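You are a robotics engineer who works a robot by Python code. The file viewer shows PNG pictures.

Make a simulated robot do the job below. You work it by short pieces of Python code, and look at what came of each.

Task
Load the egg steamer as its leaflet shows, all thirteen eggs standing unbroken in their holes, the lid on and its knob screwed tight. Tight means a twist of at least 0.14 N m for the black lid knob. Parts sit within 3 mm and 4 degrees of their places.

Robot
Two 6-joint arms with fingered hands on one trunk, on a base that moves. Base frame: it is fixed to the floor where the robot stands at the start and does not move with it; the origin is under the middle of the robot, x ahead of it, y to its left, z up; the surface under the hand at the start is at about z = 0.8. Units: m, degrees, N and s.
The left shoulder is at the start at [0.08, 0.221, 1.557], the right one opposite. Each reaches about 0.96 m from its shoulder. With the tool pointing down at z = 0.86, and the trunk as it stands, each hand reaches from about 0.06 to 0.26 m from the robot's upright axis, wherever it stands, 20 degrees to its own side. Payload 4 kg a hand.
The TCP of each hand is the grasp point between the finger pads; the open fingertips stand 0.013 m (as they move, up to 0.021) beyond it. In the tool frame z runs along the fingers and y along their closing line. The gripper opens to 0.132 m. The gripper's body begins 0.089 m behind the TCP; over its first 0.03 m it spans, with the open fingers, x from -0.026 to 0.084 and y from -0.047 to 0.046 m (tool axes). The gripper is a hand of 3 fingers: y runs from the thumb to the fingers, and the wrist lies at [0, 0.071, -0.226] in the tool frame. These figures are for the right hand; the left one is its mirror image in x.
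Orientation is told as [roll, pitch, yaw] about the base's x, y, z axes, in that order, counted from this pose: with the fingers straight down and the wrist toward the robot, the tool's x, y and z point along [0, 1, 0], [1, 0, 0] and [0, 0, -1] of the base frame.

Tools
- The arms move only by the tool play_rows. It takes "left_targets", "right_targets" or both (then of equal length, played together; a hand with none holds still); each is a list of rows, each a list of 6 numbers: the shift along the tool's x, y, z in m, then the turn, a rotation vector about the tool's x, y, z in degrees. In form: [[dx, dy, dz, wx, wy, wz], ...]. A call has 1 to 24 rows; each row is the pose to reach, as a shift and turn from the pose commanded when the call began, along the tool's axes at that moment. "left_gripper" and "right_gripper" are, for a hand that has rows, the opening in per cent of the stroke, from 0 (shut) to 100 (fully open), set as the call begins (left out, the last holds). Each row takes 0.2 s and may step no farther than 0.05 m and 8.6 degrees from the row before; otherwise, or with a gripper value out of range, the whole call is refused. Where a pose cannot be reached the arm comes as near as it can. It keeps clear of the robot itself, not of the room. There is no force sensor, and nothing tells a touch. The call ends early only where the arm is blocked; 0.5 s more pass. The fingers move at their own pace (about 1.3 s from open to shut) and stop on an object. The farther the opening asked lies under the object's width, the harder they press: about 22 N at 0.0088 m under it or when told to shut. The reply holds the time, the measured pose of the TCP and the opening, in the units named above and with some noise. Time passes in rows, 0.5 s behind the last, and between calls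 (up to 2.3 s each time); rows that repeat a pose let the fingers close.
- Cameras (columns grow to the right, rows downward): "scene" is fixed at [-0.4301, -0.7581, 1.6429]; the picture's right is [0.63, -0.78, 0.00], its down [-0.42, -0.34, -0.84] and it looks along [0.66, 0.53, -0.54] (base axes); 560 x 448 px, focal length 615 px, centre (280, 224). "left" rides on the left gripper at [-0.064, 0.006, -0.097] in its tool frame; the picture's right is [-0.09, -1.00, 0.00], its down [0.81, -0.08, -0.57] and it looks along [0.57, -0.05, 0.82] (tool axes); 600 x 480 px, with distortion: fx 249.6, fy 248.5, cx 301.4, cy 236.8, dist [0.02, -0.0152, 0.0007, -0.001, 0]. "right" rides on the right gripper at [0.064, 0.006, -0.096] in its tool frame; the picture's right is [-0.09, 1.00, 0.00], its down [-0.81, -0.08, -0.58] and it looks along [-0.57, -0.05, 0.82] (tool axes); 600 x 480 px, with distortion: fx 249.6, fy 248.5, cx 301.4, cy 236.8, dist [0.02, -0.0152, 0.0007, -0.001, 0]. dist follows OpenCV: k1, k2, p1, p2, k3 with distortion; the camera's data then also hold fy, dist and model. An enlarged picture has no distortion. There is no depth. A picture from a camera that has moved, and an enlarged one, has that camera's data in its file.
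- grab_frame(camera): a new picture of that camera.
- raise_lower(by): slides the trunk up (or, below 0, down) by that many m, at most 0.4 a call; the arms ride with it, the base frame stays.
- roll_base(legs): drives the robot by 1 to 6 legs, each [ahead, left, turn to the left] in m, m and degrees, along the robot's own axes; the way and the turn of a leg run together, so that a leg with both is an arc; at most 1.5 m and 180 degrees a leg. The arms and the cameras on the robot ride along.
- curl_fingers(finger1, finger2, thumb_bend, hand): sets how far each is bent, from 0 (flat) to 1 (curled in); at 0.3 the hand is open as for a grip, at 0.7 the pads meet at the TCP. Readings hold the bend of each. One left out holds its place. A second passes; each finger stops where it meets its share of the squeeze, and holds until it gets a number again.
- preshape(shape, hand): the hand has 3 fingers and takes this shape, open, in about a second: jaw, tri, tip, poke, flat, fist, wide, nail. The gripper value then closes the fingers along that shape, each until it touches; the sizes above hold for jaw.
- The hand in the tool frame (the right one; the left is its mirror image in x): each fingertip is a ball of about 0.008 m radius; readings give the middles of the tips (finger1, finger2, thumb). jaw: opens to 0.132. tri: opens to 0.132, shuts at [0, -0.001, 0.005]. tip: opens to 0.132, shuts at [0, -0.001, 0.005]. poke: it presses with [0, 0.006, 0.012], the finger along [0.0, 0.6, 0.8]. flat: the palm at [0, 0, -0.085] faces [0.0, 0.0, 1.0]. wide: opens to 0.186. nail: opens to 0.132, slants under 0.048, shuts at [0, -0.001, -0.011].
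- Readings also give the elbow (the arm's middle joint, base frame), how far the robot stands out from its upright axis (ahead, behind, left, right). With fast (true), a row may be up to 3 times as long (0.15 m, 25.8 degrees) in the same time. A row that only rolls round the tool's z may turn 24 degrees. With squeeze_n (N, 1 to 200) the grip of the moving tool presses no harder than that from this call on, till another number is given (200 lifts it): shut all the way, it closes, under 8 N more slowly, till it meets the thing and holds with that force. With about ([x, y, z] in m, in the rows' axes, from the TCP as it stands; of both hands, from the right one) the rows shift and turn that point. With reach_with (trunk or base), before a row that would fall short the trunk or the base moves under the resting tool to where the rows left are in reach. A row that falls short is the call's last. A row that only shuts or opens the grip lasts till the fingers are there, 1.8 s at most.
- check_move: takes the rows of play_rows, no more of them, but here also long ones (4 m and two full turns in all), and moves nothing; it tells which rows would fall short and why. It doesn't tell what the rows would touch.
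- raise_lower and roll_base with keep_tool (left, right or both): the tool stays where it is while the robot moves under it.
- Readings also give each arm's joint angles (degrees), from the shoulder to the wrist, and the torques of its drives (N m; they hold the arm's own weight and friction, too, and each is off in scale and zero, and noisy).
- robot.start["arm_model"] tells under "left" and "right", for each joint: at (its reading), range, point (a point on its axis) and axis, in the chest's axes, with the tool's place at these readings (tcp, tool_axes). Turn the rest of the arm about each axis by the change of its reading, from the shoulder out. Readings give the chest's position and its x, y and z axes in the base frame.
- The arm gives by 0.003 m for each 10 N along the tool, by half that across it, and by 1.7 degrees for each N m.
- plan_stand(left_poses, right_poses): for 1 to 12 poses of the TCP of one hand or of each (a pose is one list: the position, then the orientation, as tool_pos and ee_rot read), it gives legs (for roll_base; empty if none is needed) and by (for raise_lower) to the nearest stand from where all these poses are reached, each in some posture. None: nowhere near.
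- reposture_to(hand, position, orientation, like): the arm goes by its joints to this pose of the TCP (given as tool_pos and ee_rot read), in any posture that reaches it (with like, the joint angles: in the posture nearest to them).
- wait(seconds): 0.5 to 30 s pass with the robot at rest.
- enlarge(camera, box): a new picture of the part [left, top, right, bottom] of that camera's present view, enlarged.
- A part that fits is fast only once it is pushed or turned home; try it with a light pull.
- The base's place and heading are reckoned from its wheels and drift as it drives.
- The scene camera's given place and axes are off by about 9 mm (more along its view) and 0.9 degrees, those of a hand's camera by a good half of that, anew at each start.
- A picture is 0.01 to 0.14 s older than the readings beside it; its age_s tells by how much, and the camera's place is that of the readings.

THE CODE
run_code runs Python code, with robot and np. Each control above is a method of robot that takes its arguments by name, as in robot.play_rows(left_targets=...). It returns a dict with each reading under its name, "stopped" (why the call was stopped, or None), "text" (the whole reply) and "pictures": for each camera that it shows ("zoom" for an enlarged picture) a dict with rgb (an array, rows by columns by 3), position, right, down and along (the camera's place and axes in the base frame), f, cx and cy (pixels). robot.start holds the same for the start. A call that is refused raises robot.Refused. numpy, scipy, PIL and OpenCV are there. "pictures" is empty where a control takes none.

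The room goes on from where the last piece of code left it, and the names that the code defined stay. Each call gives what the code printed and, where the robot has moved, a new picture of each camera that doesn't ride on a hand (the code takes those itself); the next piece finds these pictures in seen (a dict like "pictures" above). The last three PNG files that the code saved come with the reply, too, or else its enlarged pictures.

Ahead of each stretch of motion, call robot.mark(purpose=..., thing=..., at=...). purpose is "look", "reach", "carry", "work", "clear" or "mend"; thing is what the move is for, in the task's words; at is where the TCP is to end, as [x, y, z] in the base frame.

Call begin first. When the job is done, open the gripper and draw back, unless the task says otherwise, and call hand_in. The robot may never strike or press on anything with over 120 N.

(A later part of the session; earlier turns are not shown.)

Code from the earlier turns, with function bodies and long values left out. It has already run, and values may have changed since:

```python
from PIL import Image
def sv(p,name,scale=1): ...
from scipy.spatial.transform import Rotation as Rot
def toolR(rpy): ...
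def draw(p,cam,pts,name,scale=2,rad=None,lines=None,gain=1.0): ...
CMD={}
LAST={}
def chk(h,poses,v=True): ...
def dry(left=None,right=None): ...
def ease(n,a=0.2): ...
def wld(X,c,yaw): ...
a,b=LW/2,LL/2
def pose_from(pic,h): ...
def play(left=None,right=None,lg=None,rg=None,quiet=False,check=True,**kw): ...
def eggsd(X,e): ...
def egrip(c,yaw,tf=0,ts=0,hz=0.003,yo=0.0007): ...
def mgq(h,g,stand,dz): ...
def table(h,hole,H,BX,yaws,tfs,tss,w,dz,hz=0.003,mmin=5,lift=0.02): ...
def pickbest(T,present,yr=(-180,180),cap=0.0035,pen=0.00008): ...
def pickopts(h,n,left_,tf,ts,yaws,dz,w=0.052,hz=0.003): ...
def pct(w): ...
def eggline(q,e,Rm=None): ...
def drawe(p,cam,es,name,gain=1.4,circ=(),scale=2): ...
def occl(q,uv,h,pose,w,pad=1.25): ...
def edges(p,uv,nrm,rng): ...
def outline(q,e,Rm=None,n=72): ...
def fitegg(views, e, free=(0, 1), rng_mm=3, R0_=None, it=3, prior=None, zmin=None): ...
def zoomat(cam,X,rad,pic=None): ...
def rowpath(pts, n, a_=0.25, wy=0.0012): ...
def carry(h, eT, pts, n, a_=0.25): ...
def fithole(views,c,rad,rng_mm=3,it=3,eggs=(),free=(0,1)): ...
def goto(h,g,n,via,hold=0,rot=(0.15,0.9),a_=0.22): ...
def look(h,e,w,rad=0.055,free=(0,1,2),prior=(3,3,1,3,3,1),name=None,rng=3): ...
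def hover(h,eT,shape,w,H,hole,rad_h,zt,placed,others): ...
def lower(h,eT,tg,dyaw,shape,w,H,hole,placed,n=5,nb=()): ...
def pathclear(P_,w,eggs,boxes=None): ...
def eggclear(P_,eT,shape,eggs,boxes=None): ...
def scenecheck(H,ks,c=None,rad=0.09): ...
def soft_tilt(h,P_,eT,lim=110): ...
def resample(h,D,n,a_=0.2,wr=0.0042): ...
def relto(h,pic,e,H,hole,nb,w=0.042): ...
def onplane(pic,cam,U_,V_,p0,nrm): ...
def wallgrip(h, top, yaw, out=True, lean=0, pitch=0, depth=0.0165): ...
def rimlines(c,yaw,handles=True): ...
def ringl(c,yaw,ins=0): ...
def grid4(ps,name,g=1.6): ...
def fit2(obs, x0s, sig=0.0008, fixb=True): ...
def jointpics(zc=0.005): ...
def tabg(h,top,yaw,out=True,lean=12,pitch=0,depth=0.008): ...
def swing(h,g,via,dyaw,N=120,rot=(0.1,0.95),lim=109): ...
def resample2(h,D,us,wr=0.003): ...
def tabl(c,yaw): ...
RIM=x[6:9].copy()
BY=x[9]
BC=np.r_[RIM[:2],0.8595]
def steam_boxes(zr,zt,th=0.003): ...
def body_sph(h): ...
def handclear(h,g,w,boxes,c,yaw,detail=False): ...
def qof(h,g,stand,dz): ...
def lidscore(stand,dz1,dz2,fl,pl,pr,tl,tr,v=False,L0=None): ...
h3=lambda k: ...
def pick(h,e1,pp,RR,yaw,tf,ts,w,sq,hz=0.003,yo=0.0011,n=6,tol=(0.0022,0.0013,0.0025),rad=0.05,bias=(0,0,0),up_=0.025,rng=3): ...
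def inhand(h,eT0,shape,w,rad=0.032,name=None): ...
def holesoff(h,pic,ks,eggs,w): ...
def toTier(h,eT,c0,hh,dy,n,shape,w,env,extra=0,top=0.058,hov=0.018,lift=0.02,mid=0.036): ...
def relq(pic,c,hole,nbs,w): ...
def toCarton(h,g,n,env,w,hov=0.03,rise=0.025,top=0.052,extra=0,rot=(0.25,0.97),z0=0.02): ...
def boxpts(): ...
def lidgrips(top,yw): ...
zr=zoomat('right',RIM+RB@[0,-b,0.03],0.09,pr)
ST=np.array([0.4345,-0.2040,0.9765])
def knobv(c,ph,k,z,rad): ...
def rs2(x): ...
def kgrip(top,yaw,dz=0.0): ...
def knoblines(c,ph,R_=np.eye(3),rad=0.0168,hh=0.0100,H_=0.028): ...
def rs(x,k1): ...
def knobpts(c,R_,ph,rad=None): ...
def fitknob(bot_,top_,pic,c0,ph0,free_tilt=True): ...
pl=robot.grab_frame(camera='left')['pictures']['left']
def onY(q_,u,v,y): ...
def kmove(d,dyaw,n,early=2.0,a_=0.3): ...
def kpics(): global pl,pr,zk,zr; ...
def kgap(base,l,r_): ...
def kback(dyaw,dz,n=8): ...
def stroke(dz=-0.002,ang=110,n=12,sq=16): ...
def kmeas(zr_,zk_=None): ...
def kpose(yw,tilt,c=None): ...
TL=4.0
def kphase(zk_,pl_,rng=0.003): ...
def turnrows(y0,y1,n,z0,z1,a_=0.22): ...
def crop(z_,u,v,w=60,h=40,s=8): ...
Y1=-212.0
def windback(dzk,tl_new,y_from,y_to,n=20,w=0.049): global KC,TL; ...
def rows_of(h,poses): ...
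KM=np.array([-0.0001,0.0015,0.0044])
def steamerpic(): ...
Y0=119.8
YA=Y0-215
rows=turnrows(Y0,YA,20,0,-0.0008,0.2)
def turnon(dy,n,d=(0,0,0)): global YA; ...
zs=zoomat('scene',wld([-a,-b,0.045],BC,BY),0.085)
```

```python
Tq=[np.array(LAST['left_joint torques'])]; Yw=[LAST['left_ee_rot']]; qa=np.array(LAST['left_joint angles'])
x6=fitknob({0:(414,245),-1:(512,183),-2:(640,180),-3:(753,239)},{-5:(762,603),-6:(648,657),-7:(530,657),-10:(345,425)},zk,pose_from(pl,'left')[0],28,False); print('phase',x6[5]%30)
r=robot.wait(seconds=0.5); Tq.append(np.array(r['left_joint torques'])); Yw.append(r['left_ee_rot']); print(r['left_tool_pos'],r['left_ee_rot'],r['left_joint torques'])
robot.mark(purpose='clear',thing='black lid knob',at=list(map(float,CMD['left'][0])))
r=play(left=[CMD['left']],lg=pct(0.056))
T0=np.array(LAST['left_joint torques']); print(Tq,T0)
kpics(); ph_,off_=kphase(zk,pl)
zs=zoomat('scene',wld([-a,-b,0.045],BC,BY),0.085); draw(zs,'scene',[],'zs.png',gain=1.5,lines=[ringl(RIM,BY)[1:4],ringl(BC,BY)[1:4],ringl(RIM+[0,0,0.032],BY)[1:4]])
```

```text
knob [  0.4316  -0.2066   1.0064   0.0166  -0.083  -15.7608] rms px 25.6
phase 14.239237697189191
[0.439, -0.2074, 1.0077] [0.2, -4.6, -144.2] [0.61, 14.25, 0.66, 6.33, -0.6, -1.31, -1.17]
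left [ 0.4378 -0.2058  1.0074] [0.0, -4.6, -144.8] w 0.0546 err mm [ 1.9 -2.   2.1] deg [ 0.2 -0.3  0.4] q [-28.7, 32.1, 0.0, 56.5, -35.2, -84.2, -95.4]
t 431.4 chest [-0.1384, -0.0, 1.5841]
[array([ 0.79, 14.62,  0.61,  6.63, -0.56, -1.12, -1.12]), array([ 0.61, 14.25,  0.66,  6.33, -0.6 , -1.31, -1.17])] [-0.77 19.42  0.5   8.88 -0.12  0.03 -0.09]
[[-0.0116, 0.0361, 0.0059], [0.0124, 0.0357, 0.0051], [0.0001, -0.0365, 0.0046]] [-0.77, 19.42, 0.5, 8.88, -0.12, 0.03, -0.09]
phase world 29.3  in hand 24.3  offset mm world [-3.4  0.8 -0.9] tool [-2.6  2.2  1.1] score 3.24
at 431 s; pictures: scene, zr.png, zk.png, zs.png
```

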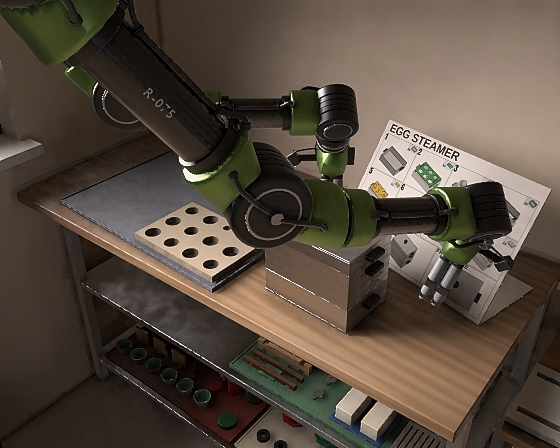

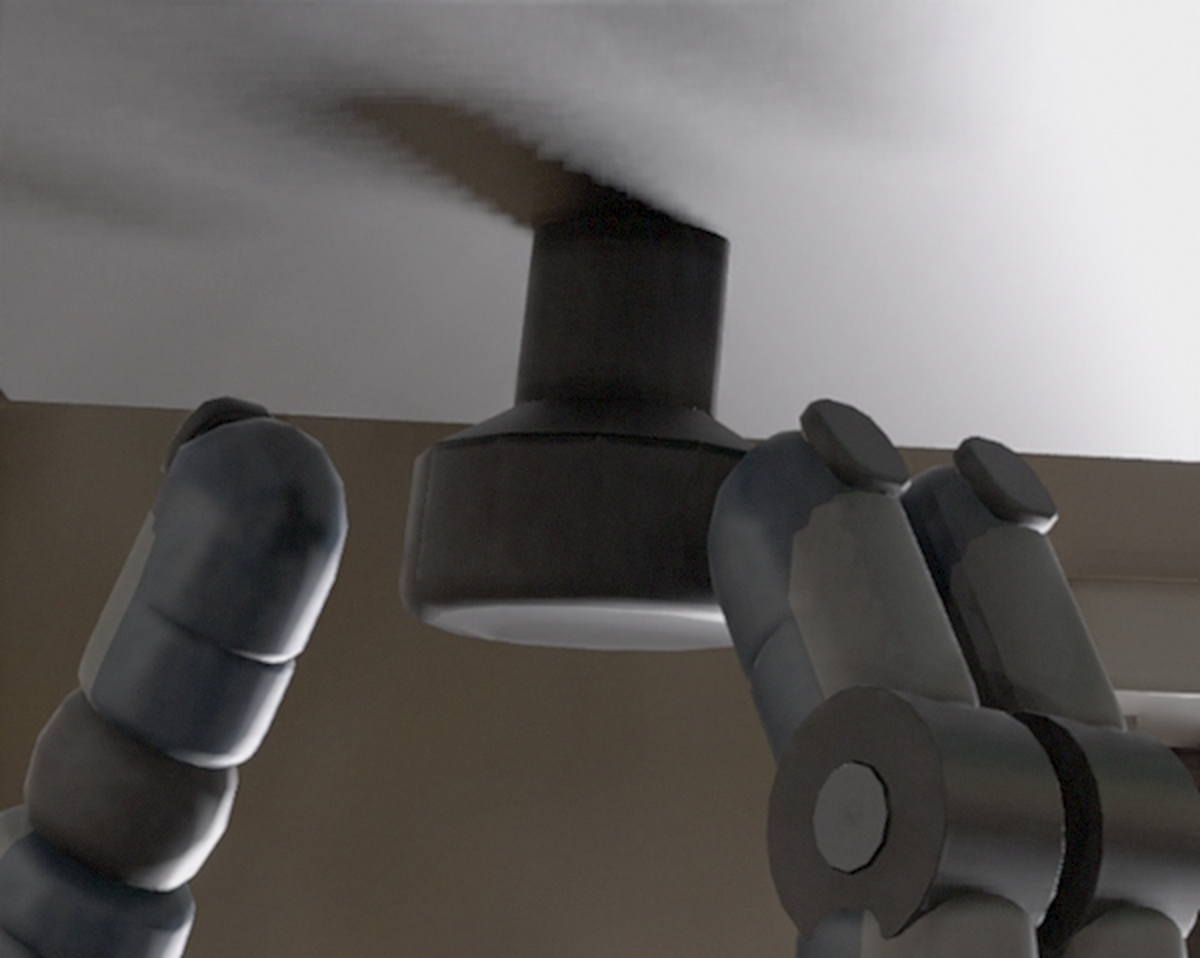

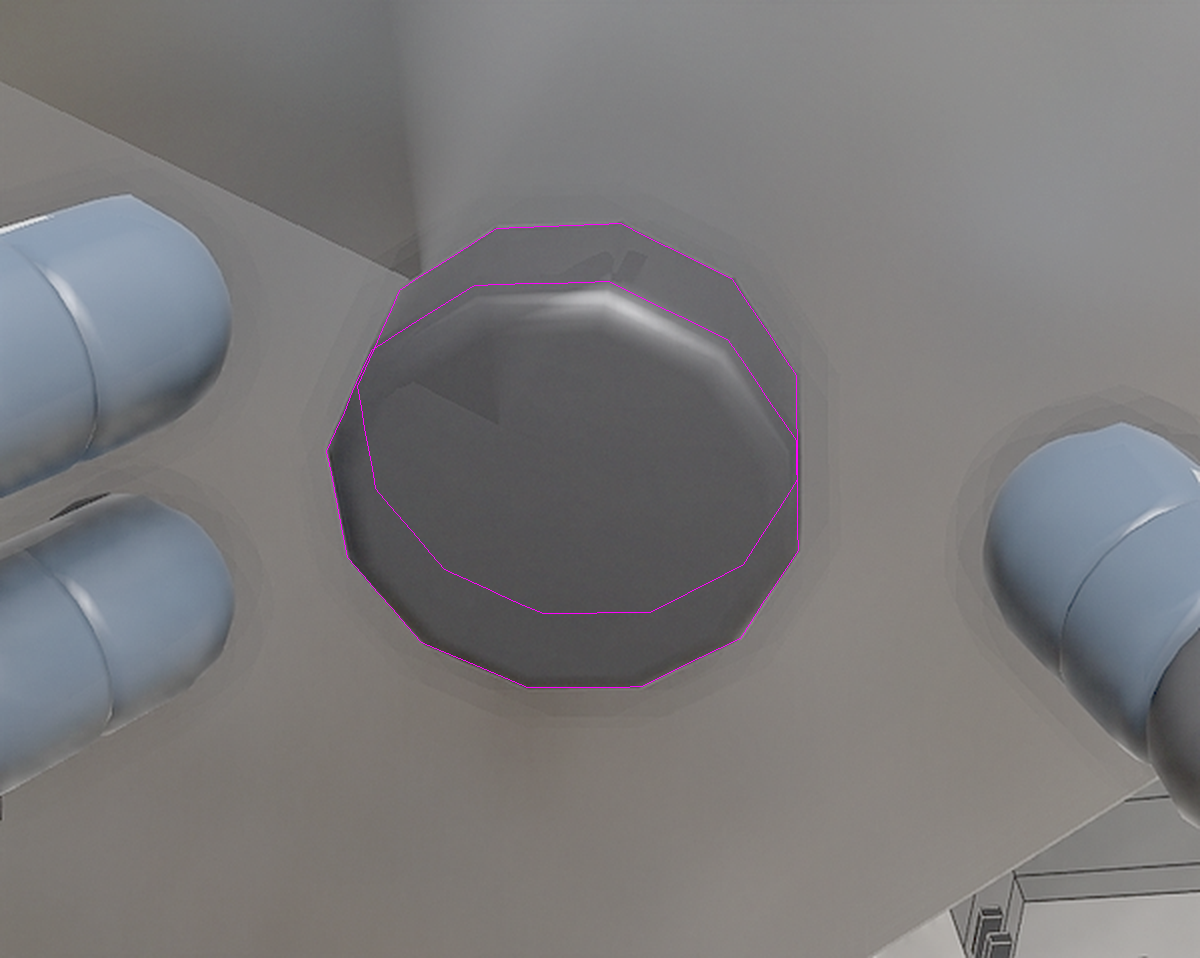

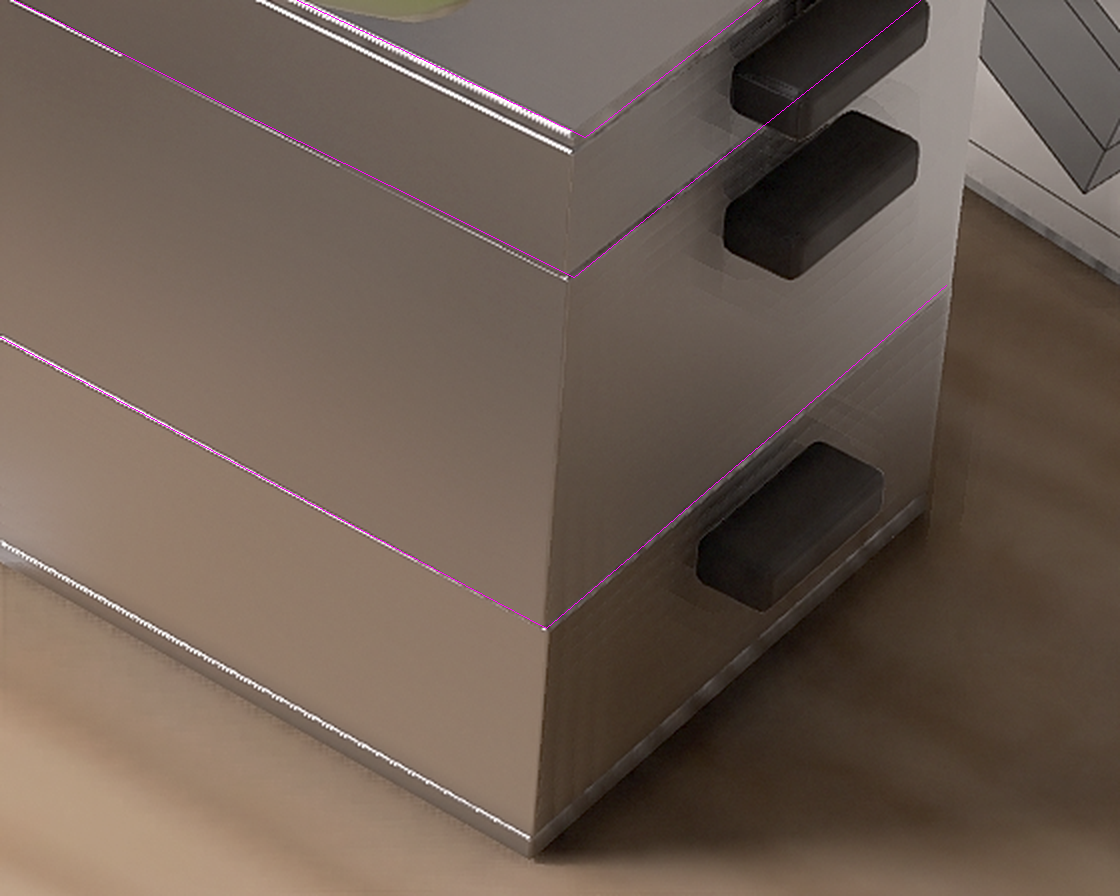

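```python
am=robot.start['arm_model']['left']
def jac(q):
    Pts=np.array(am['point'],float); Ax=np.array(am['axis'],float); tcp=np.array(am['tcp'],float)
    for i in range(7):
        if np.linalg.norm(Ax[i])<0.5: continue
        R_=Rot.from_rotvec(Ax[i]/np.linalg.norm(Ax[i])*np.radians(q[i]-am['at'][i])).as_matrix()
        Pts[i+1:]=(Pts[i+1:]-Pts[i])@R_.T+Pts[i]; Ax[i+1:]=Ax[i+1:]@R_.T; tcp=R_@(tcp-Pts[i])+Pts[i]
    C=np.array(LAST['chest axes']).T; o=np.array(LAST['chest position'])
    return Pts@C.T+o,Ax@C.T,C@tcp+o
Pts,Ax,tcp=jac(qa); print('tcp',tcp)
kx=tcp+np.array([-0.0055,0.0012,-0.004])  # knob axis point under load, as the hand camera saw it
pm_,Rm_=pose_from(pl,'left'); kx=tcp+Rm_@np.array([-0.0055,0.0025,0.004])
JI_=[0,1,3,4,5,6]; J=np.array([np.r_[np.cross(Ax[i],kx-Pts[i]),Ax[i]] for i in JI_])
dT=(np.mean(Tq,0)-T0)[JI_]; W=np.linalg.solve(J,dT); print('force',np.round(W[:3],1),'moment',np.round(W[3:],2))
rg_=np.random.default_rng(0); S_=[np.linalg.solve(J,dT*(1+rg_.normal(0,0.06,6))+rg_.normal(0,1,6)*[0.6,0.6,0.4,0.12,0.12,0.08]) for i in range(3000)]
print('sd',np.round(np.std(S_,0),2))
print('J rows',np.round(J,3))
# with the tipping moments bounded by what the lid's weight and the push allow
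A_=np.r_[J/np.array([0.6,0.6,0.4,0.12,0.14,0.10])[:,None],np.c_[np.zeros((2,3)),np.eye(2),np.zeros(2)]/0.15]; b_=np.r_[dT/np.array([0.6,0.6,0.4,0.12,0.14,0.10]),0,0]
W2=np.linalg.lstsq(A_,b_,rcond=None)[0]; print(np.round(W2,2),'sd',np.round(np.sqrt(np.diag(np.linalg.inv(A_.T@A_))),2),'res',np.round(A_@W2-b_,1))
```

```text
tcp [ 0.436  -0.2052  1.0113]
force [-3.2  7.5 -1.3] moment [-0.24 -0.05 -0.51]
sd [2.64 2.81 1.71 0.71 0.58 0.22]
J rows [[ 0.389  0.429  0.001 -0.001 -0.001  1.   ]
 [ 0.392 -0.424  0.576 -0.733 -0.68  -0.001]
 [ 0.19  -0.206  0.343 -0.733 -0.68  -0.001]
 [-0.173 -0.158 -0.05  -0.68   0.733  0.025]
 [ 0.146 -0.165  0.001 -0.608 -0.544 -0.579]
 [ 0.052 -0.08  -0.003 -0.475 -0.335  0.814]]
[-2.84  6.71 -1.66 -0.02  0.01 -0.46] sd [0.8  0.71 0.95 0.14 0.14 0.11] res [-0.3  0.1 -0.2 -0.1 -0.   0.  -0.1  0.1]
at 431 s; pictures: none, as the robot has not moved
```

```python
def seampics():
    ps=[zoomat('scene',wld([-a,-b,0.0],BC,BY),0.03),zoomat('scene',wld([-a,-b,0.095],BC,BY),0.03),zoomat('scene',wld([-a,b,0.0],BC,BY),0.03),zoomat('scene',wld([a,-b,0.0],BC,BY),0.03)]
    grid4(ps,'seam_s.png',1.7)
    pr=robot.grab_frame(camera='right')['pictures']['right']
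    qs=[zoomat('right',wld([sx*a,-b,z],BC,BY),0.026,pr) for sx,z in ((1,0.0),(-1,0.0),(1,0.085),(-1,0.085))]
    grid4(qs,'seam_r.png',1.9); return ps,qs
PS,QS=seampics(); sv(pl,'pl.png',2)
```

```text
at 431 s; pictures: seam_s.png, seam_r.png, pl.png
```

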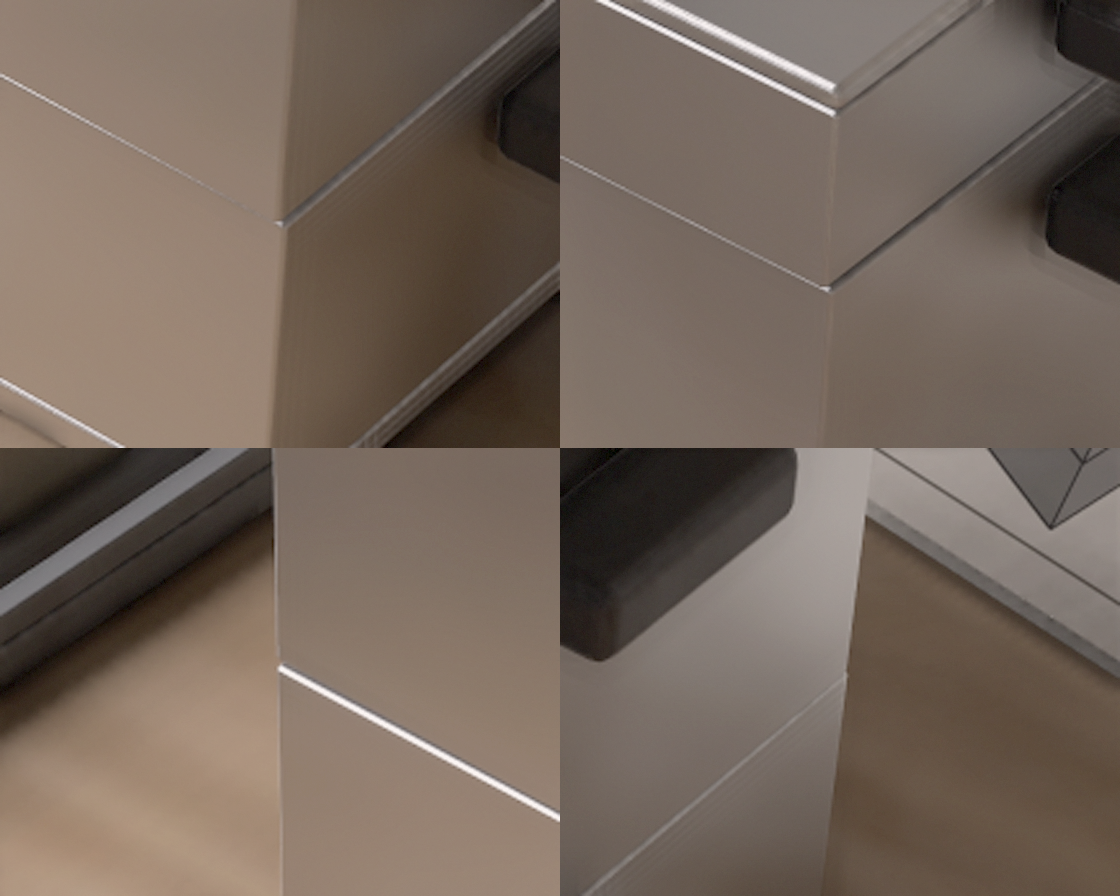

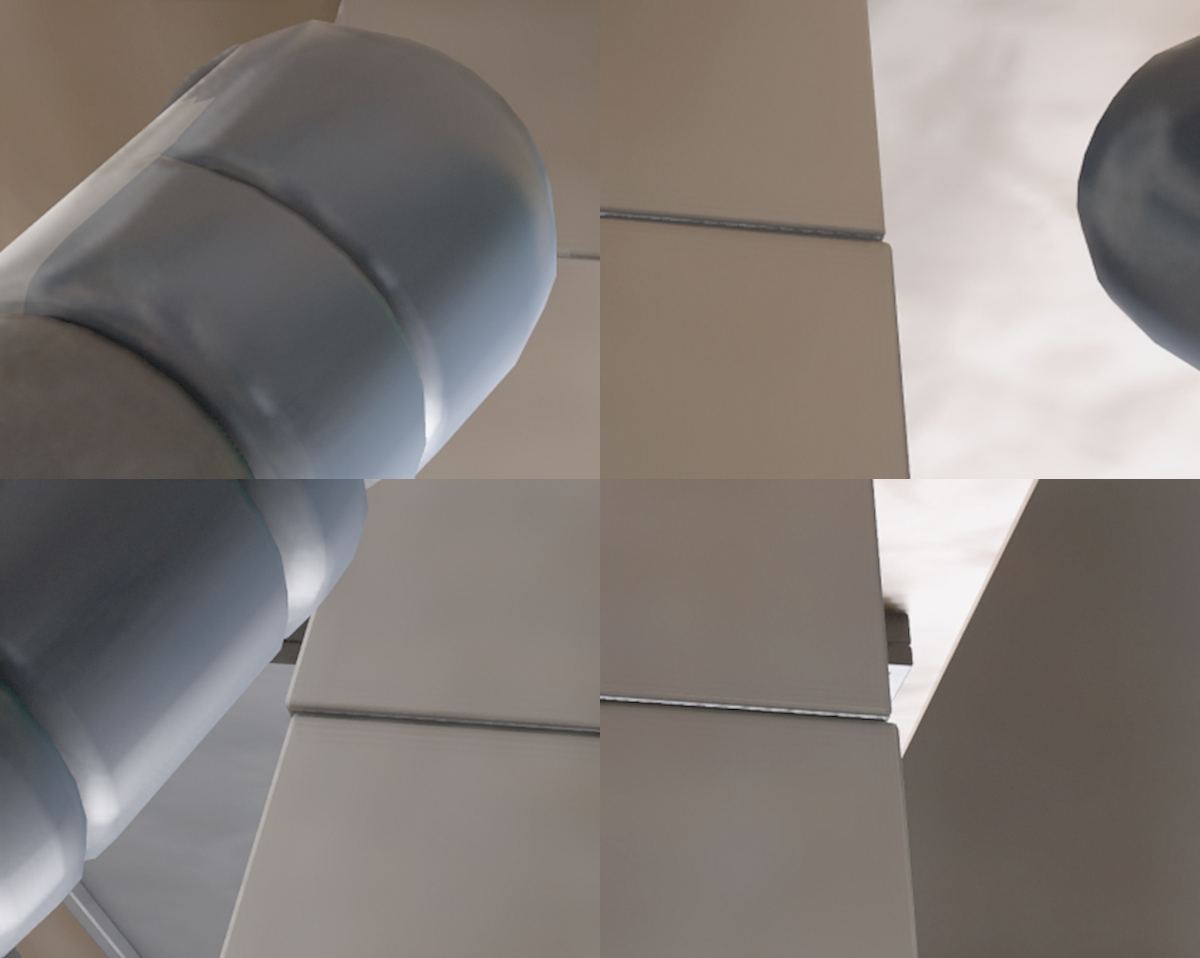

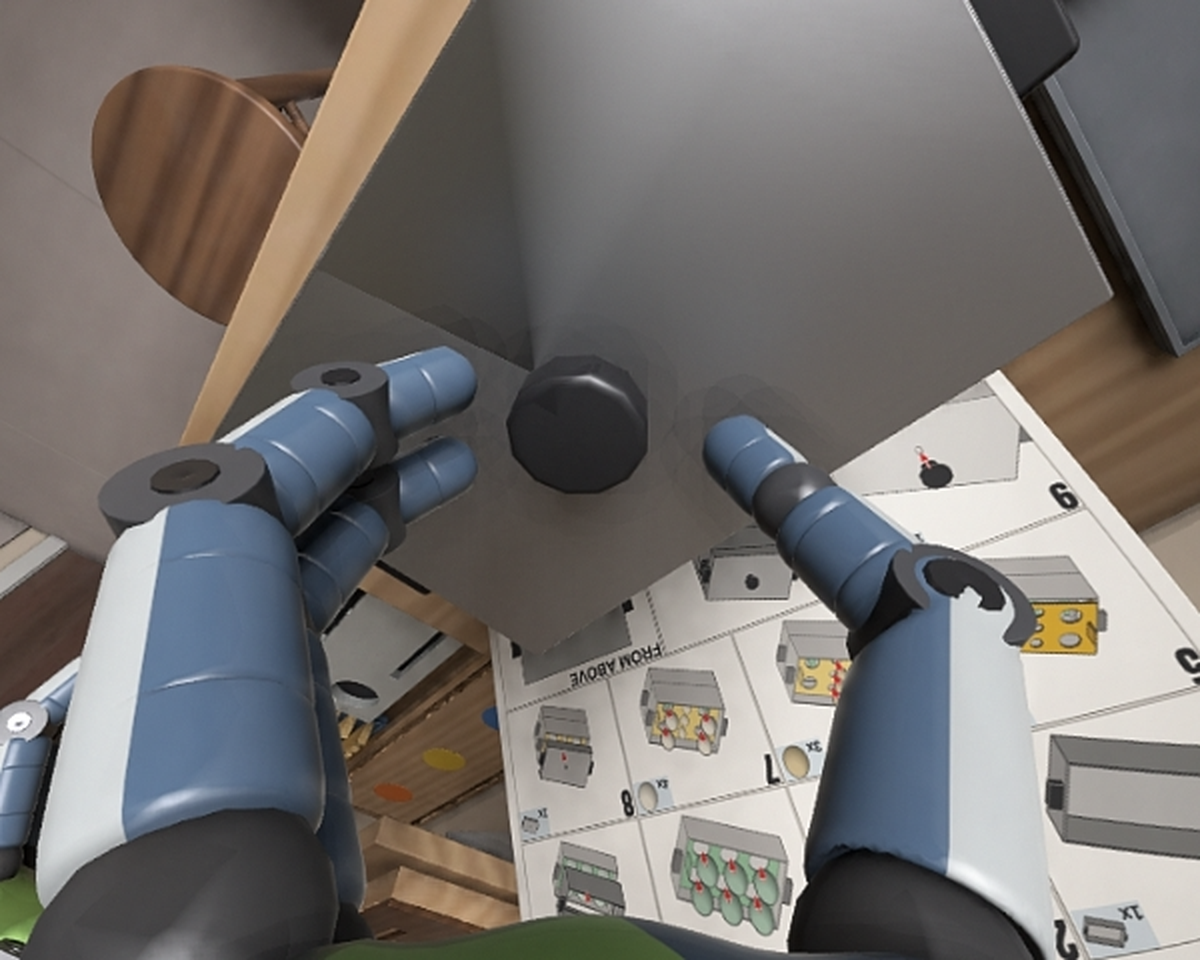

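```python
p_,R_=CMD['left']; gE=(np.array([0.35,-0.02,1.075]),toolR([0,0,-150]))
rows=goto('left',gE,13,[p_+[-0.001,0.001,0.028],p_+[-0.015,0.035,0.058]],rot=(0.3,0.95),a_=0.25); chk('left',rows)
print([np.round(p[0]-p_,3).tolist() for p in rows[:6]])
robot.mark(purpose='clear',thing='black lid knob',at=list(map(float,gE[0])))
r=play(left=rows,lg=pct(0.075))
pl=robot.grab_frame(camera='left')['pictures']['left']; pr=robot.grab_frame(camera='right')['pictures']['right']
zl=zoomat('left',RIM,0.16,pl); draw(zl,'left',[],'zl.png',gain=1.4)
zw=zoomat('right',RIM+[0,-0.05,0.0],0.13,pr); draw(zw,'right',[],'zw.png',gain=1.7)
zr=zoomat('right',ST+[0,0,0.012],0.05,pr); draw(zr,'right',[],'zr.png',gain=1.9)
```

```text
left n 13 step [0.025 1.619] margins [31, 29, 26, 22, 20, 19, 19, 19, 19, 19, 20, 20, 20]
[[-0.0, 0.0, 0.004], [-0.0, 0.0, 0.015], [-0.002, 0.003, 0.034], [-0.009, 0.019, 0.051], [-0.018, 0.041, 0.059], [-0.028, 0.063, 0.063]]
left [ 0.3508 -0.0207  1.0752] [0.2, 0.3, -149.7] w 0.0737 err mm [ 0.8 -0.7  0.2] deg [-0.  -0.4  0.3] q [-22.1, 0.5, 0.0, 111.6, -37.7, -94.9, -118.4]
t 434.7 chest [-0.1389, 0.0003, 1.5835]
at 435 s; pictures: scene, zl.png, zw.png, zr.png
```

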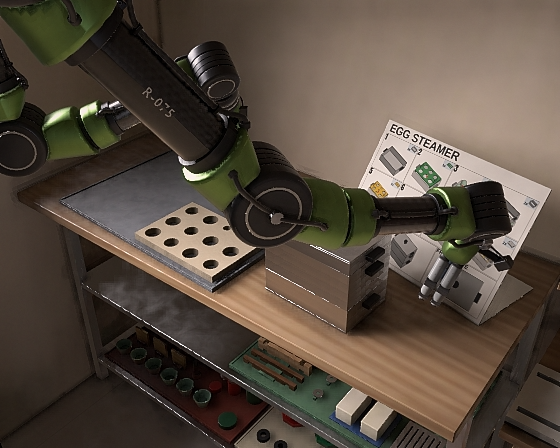

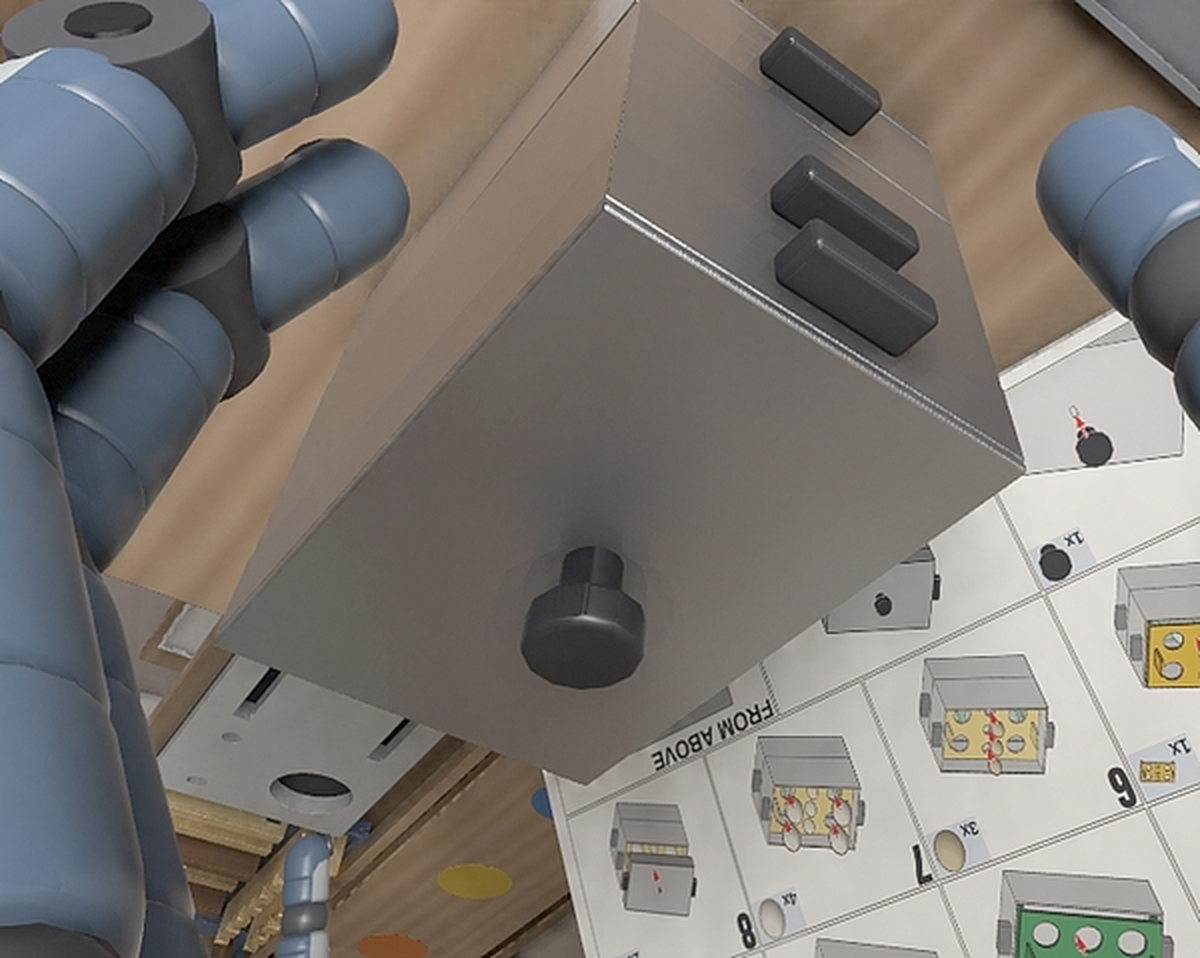

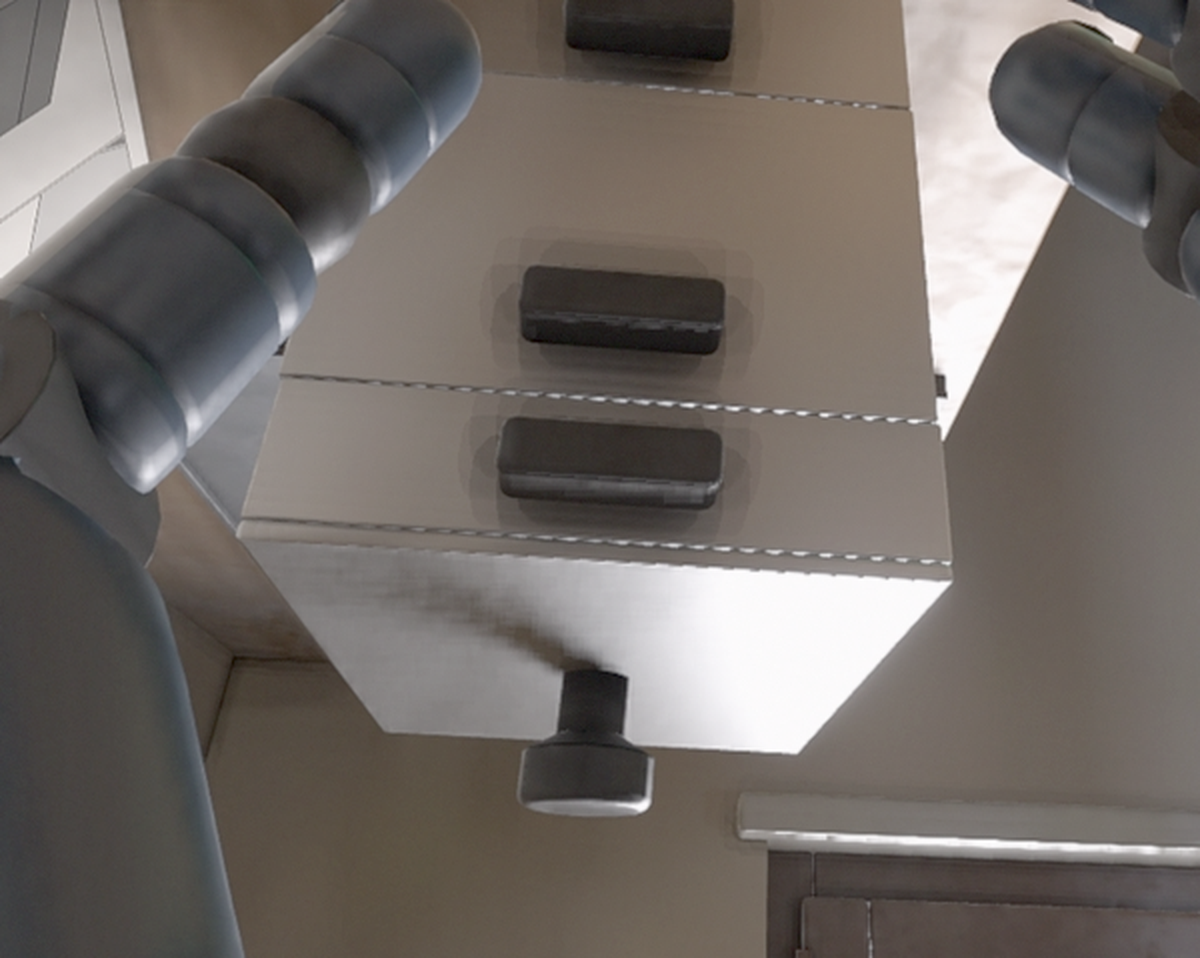

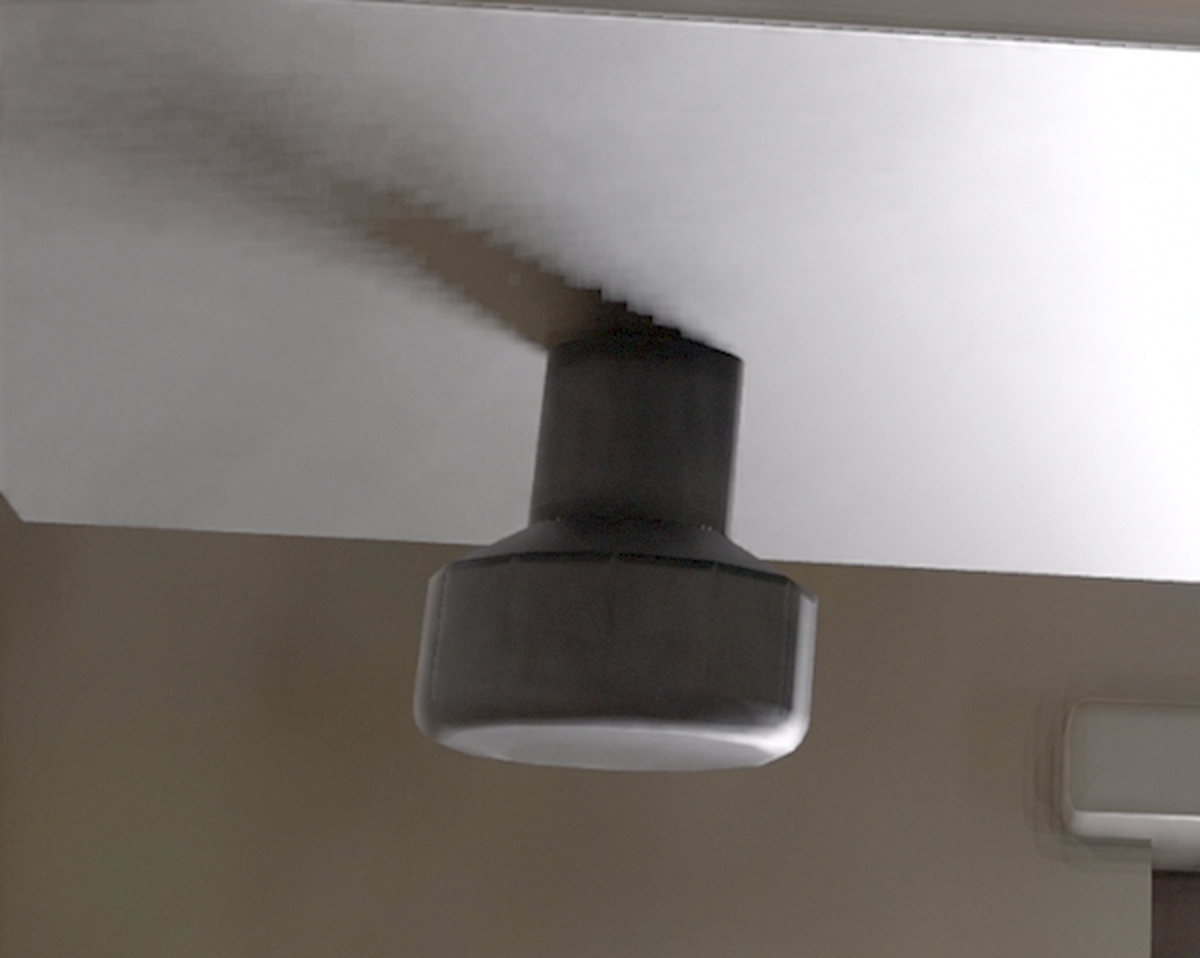

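```python
qs=[zoomat('left',wld([sx*a,b,z],BC,BY),0.03,pl) for sx,z in ((-1,0.0),(1,0.0),(-1,0.09),(1,0.09))]
grid4(qs,'seam_l.png',1.5)
sc=robot.grab_frame(camera='scene')['pictures']['scene']
Image.fromarray(np.concatenate([np.asarray(robot.start['pictures']['scene']['rgb']),np.asarray(sc['rgb'])],1).astype(np.uint8)).save('ba.png')
```

```text
at 435 s; pictures: seam_l.png, ba.png
```

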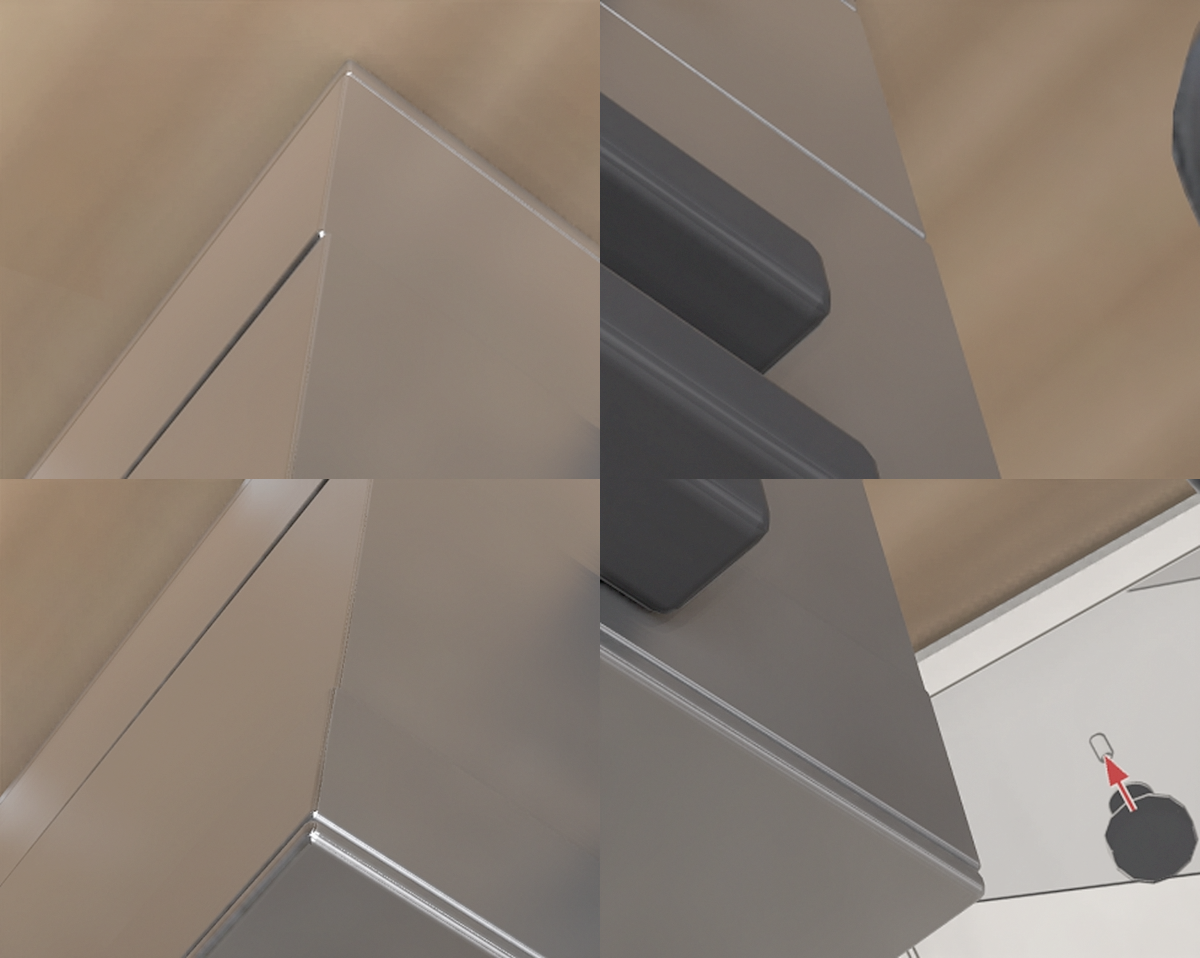

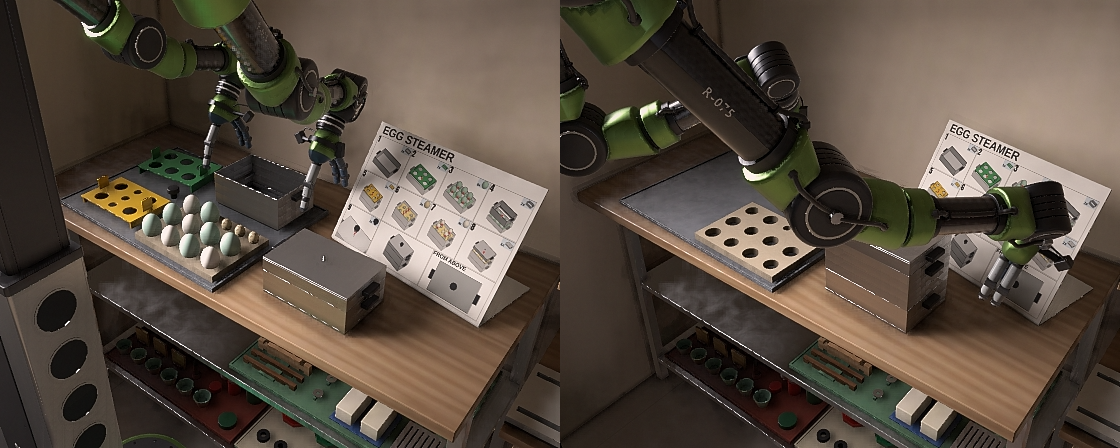

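Request:
hand_in()

```text
Handed in.
```

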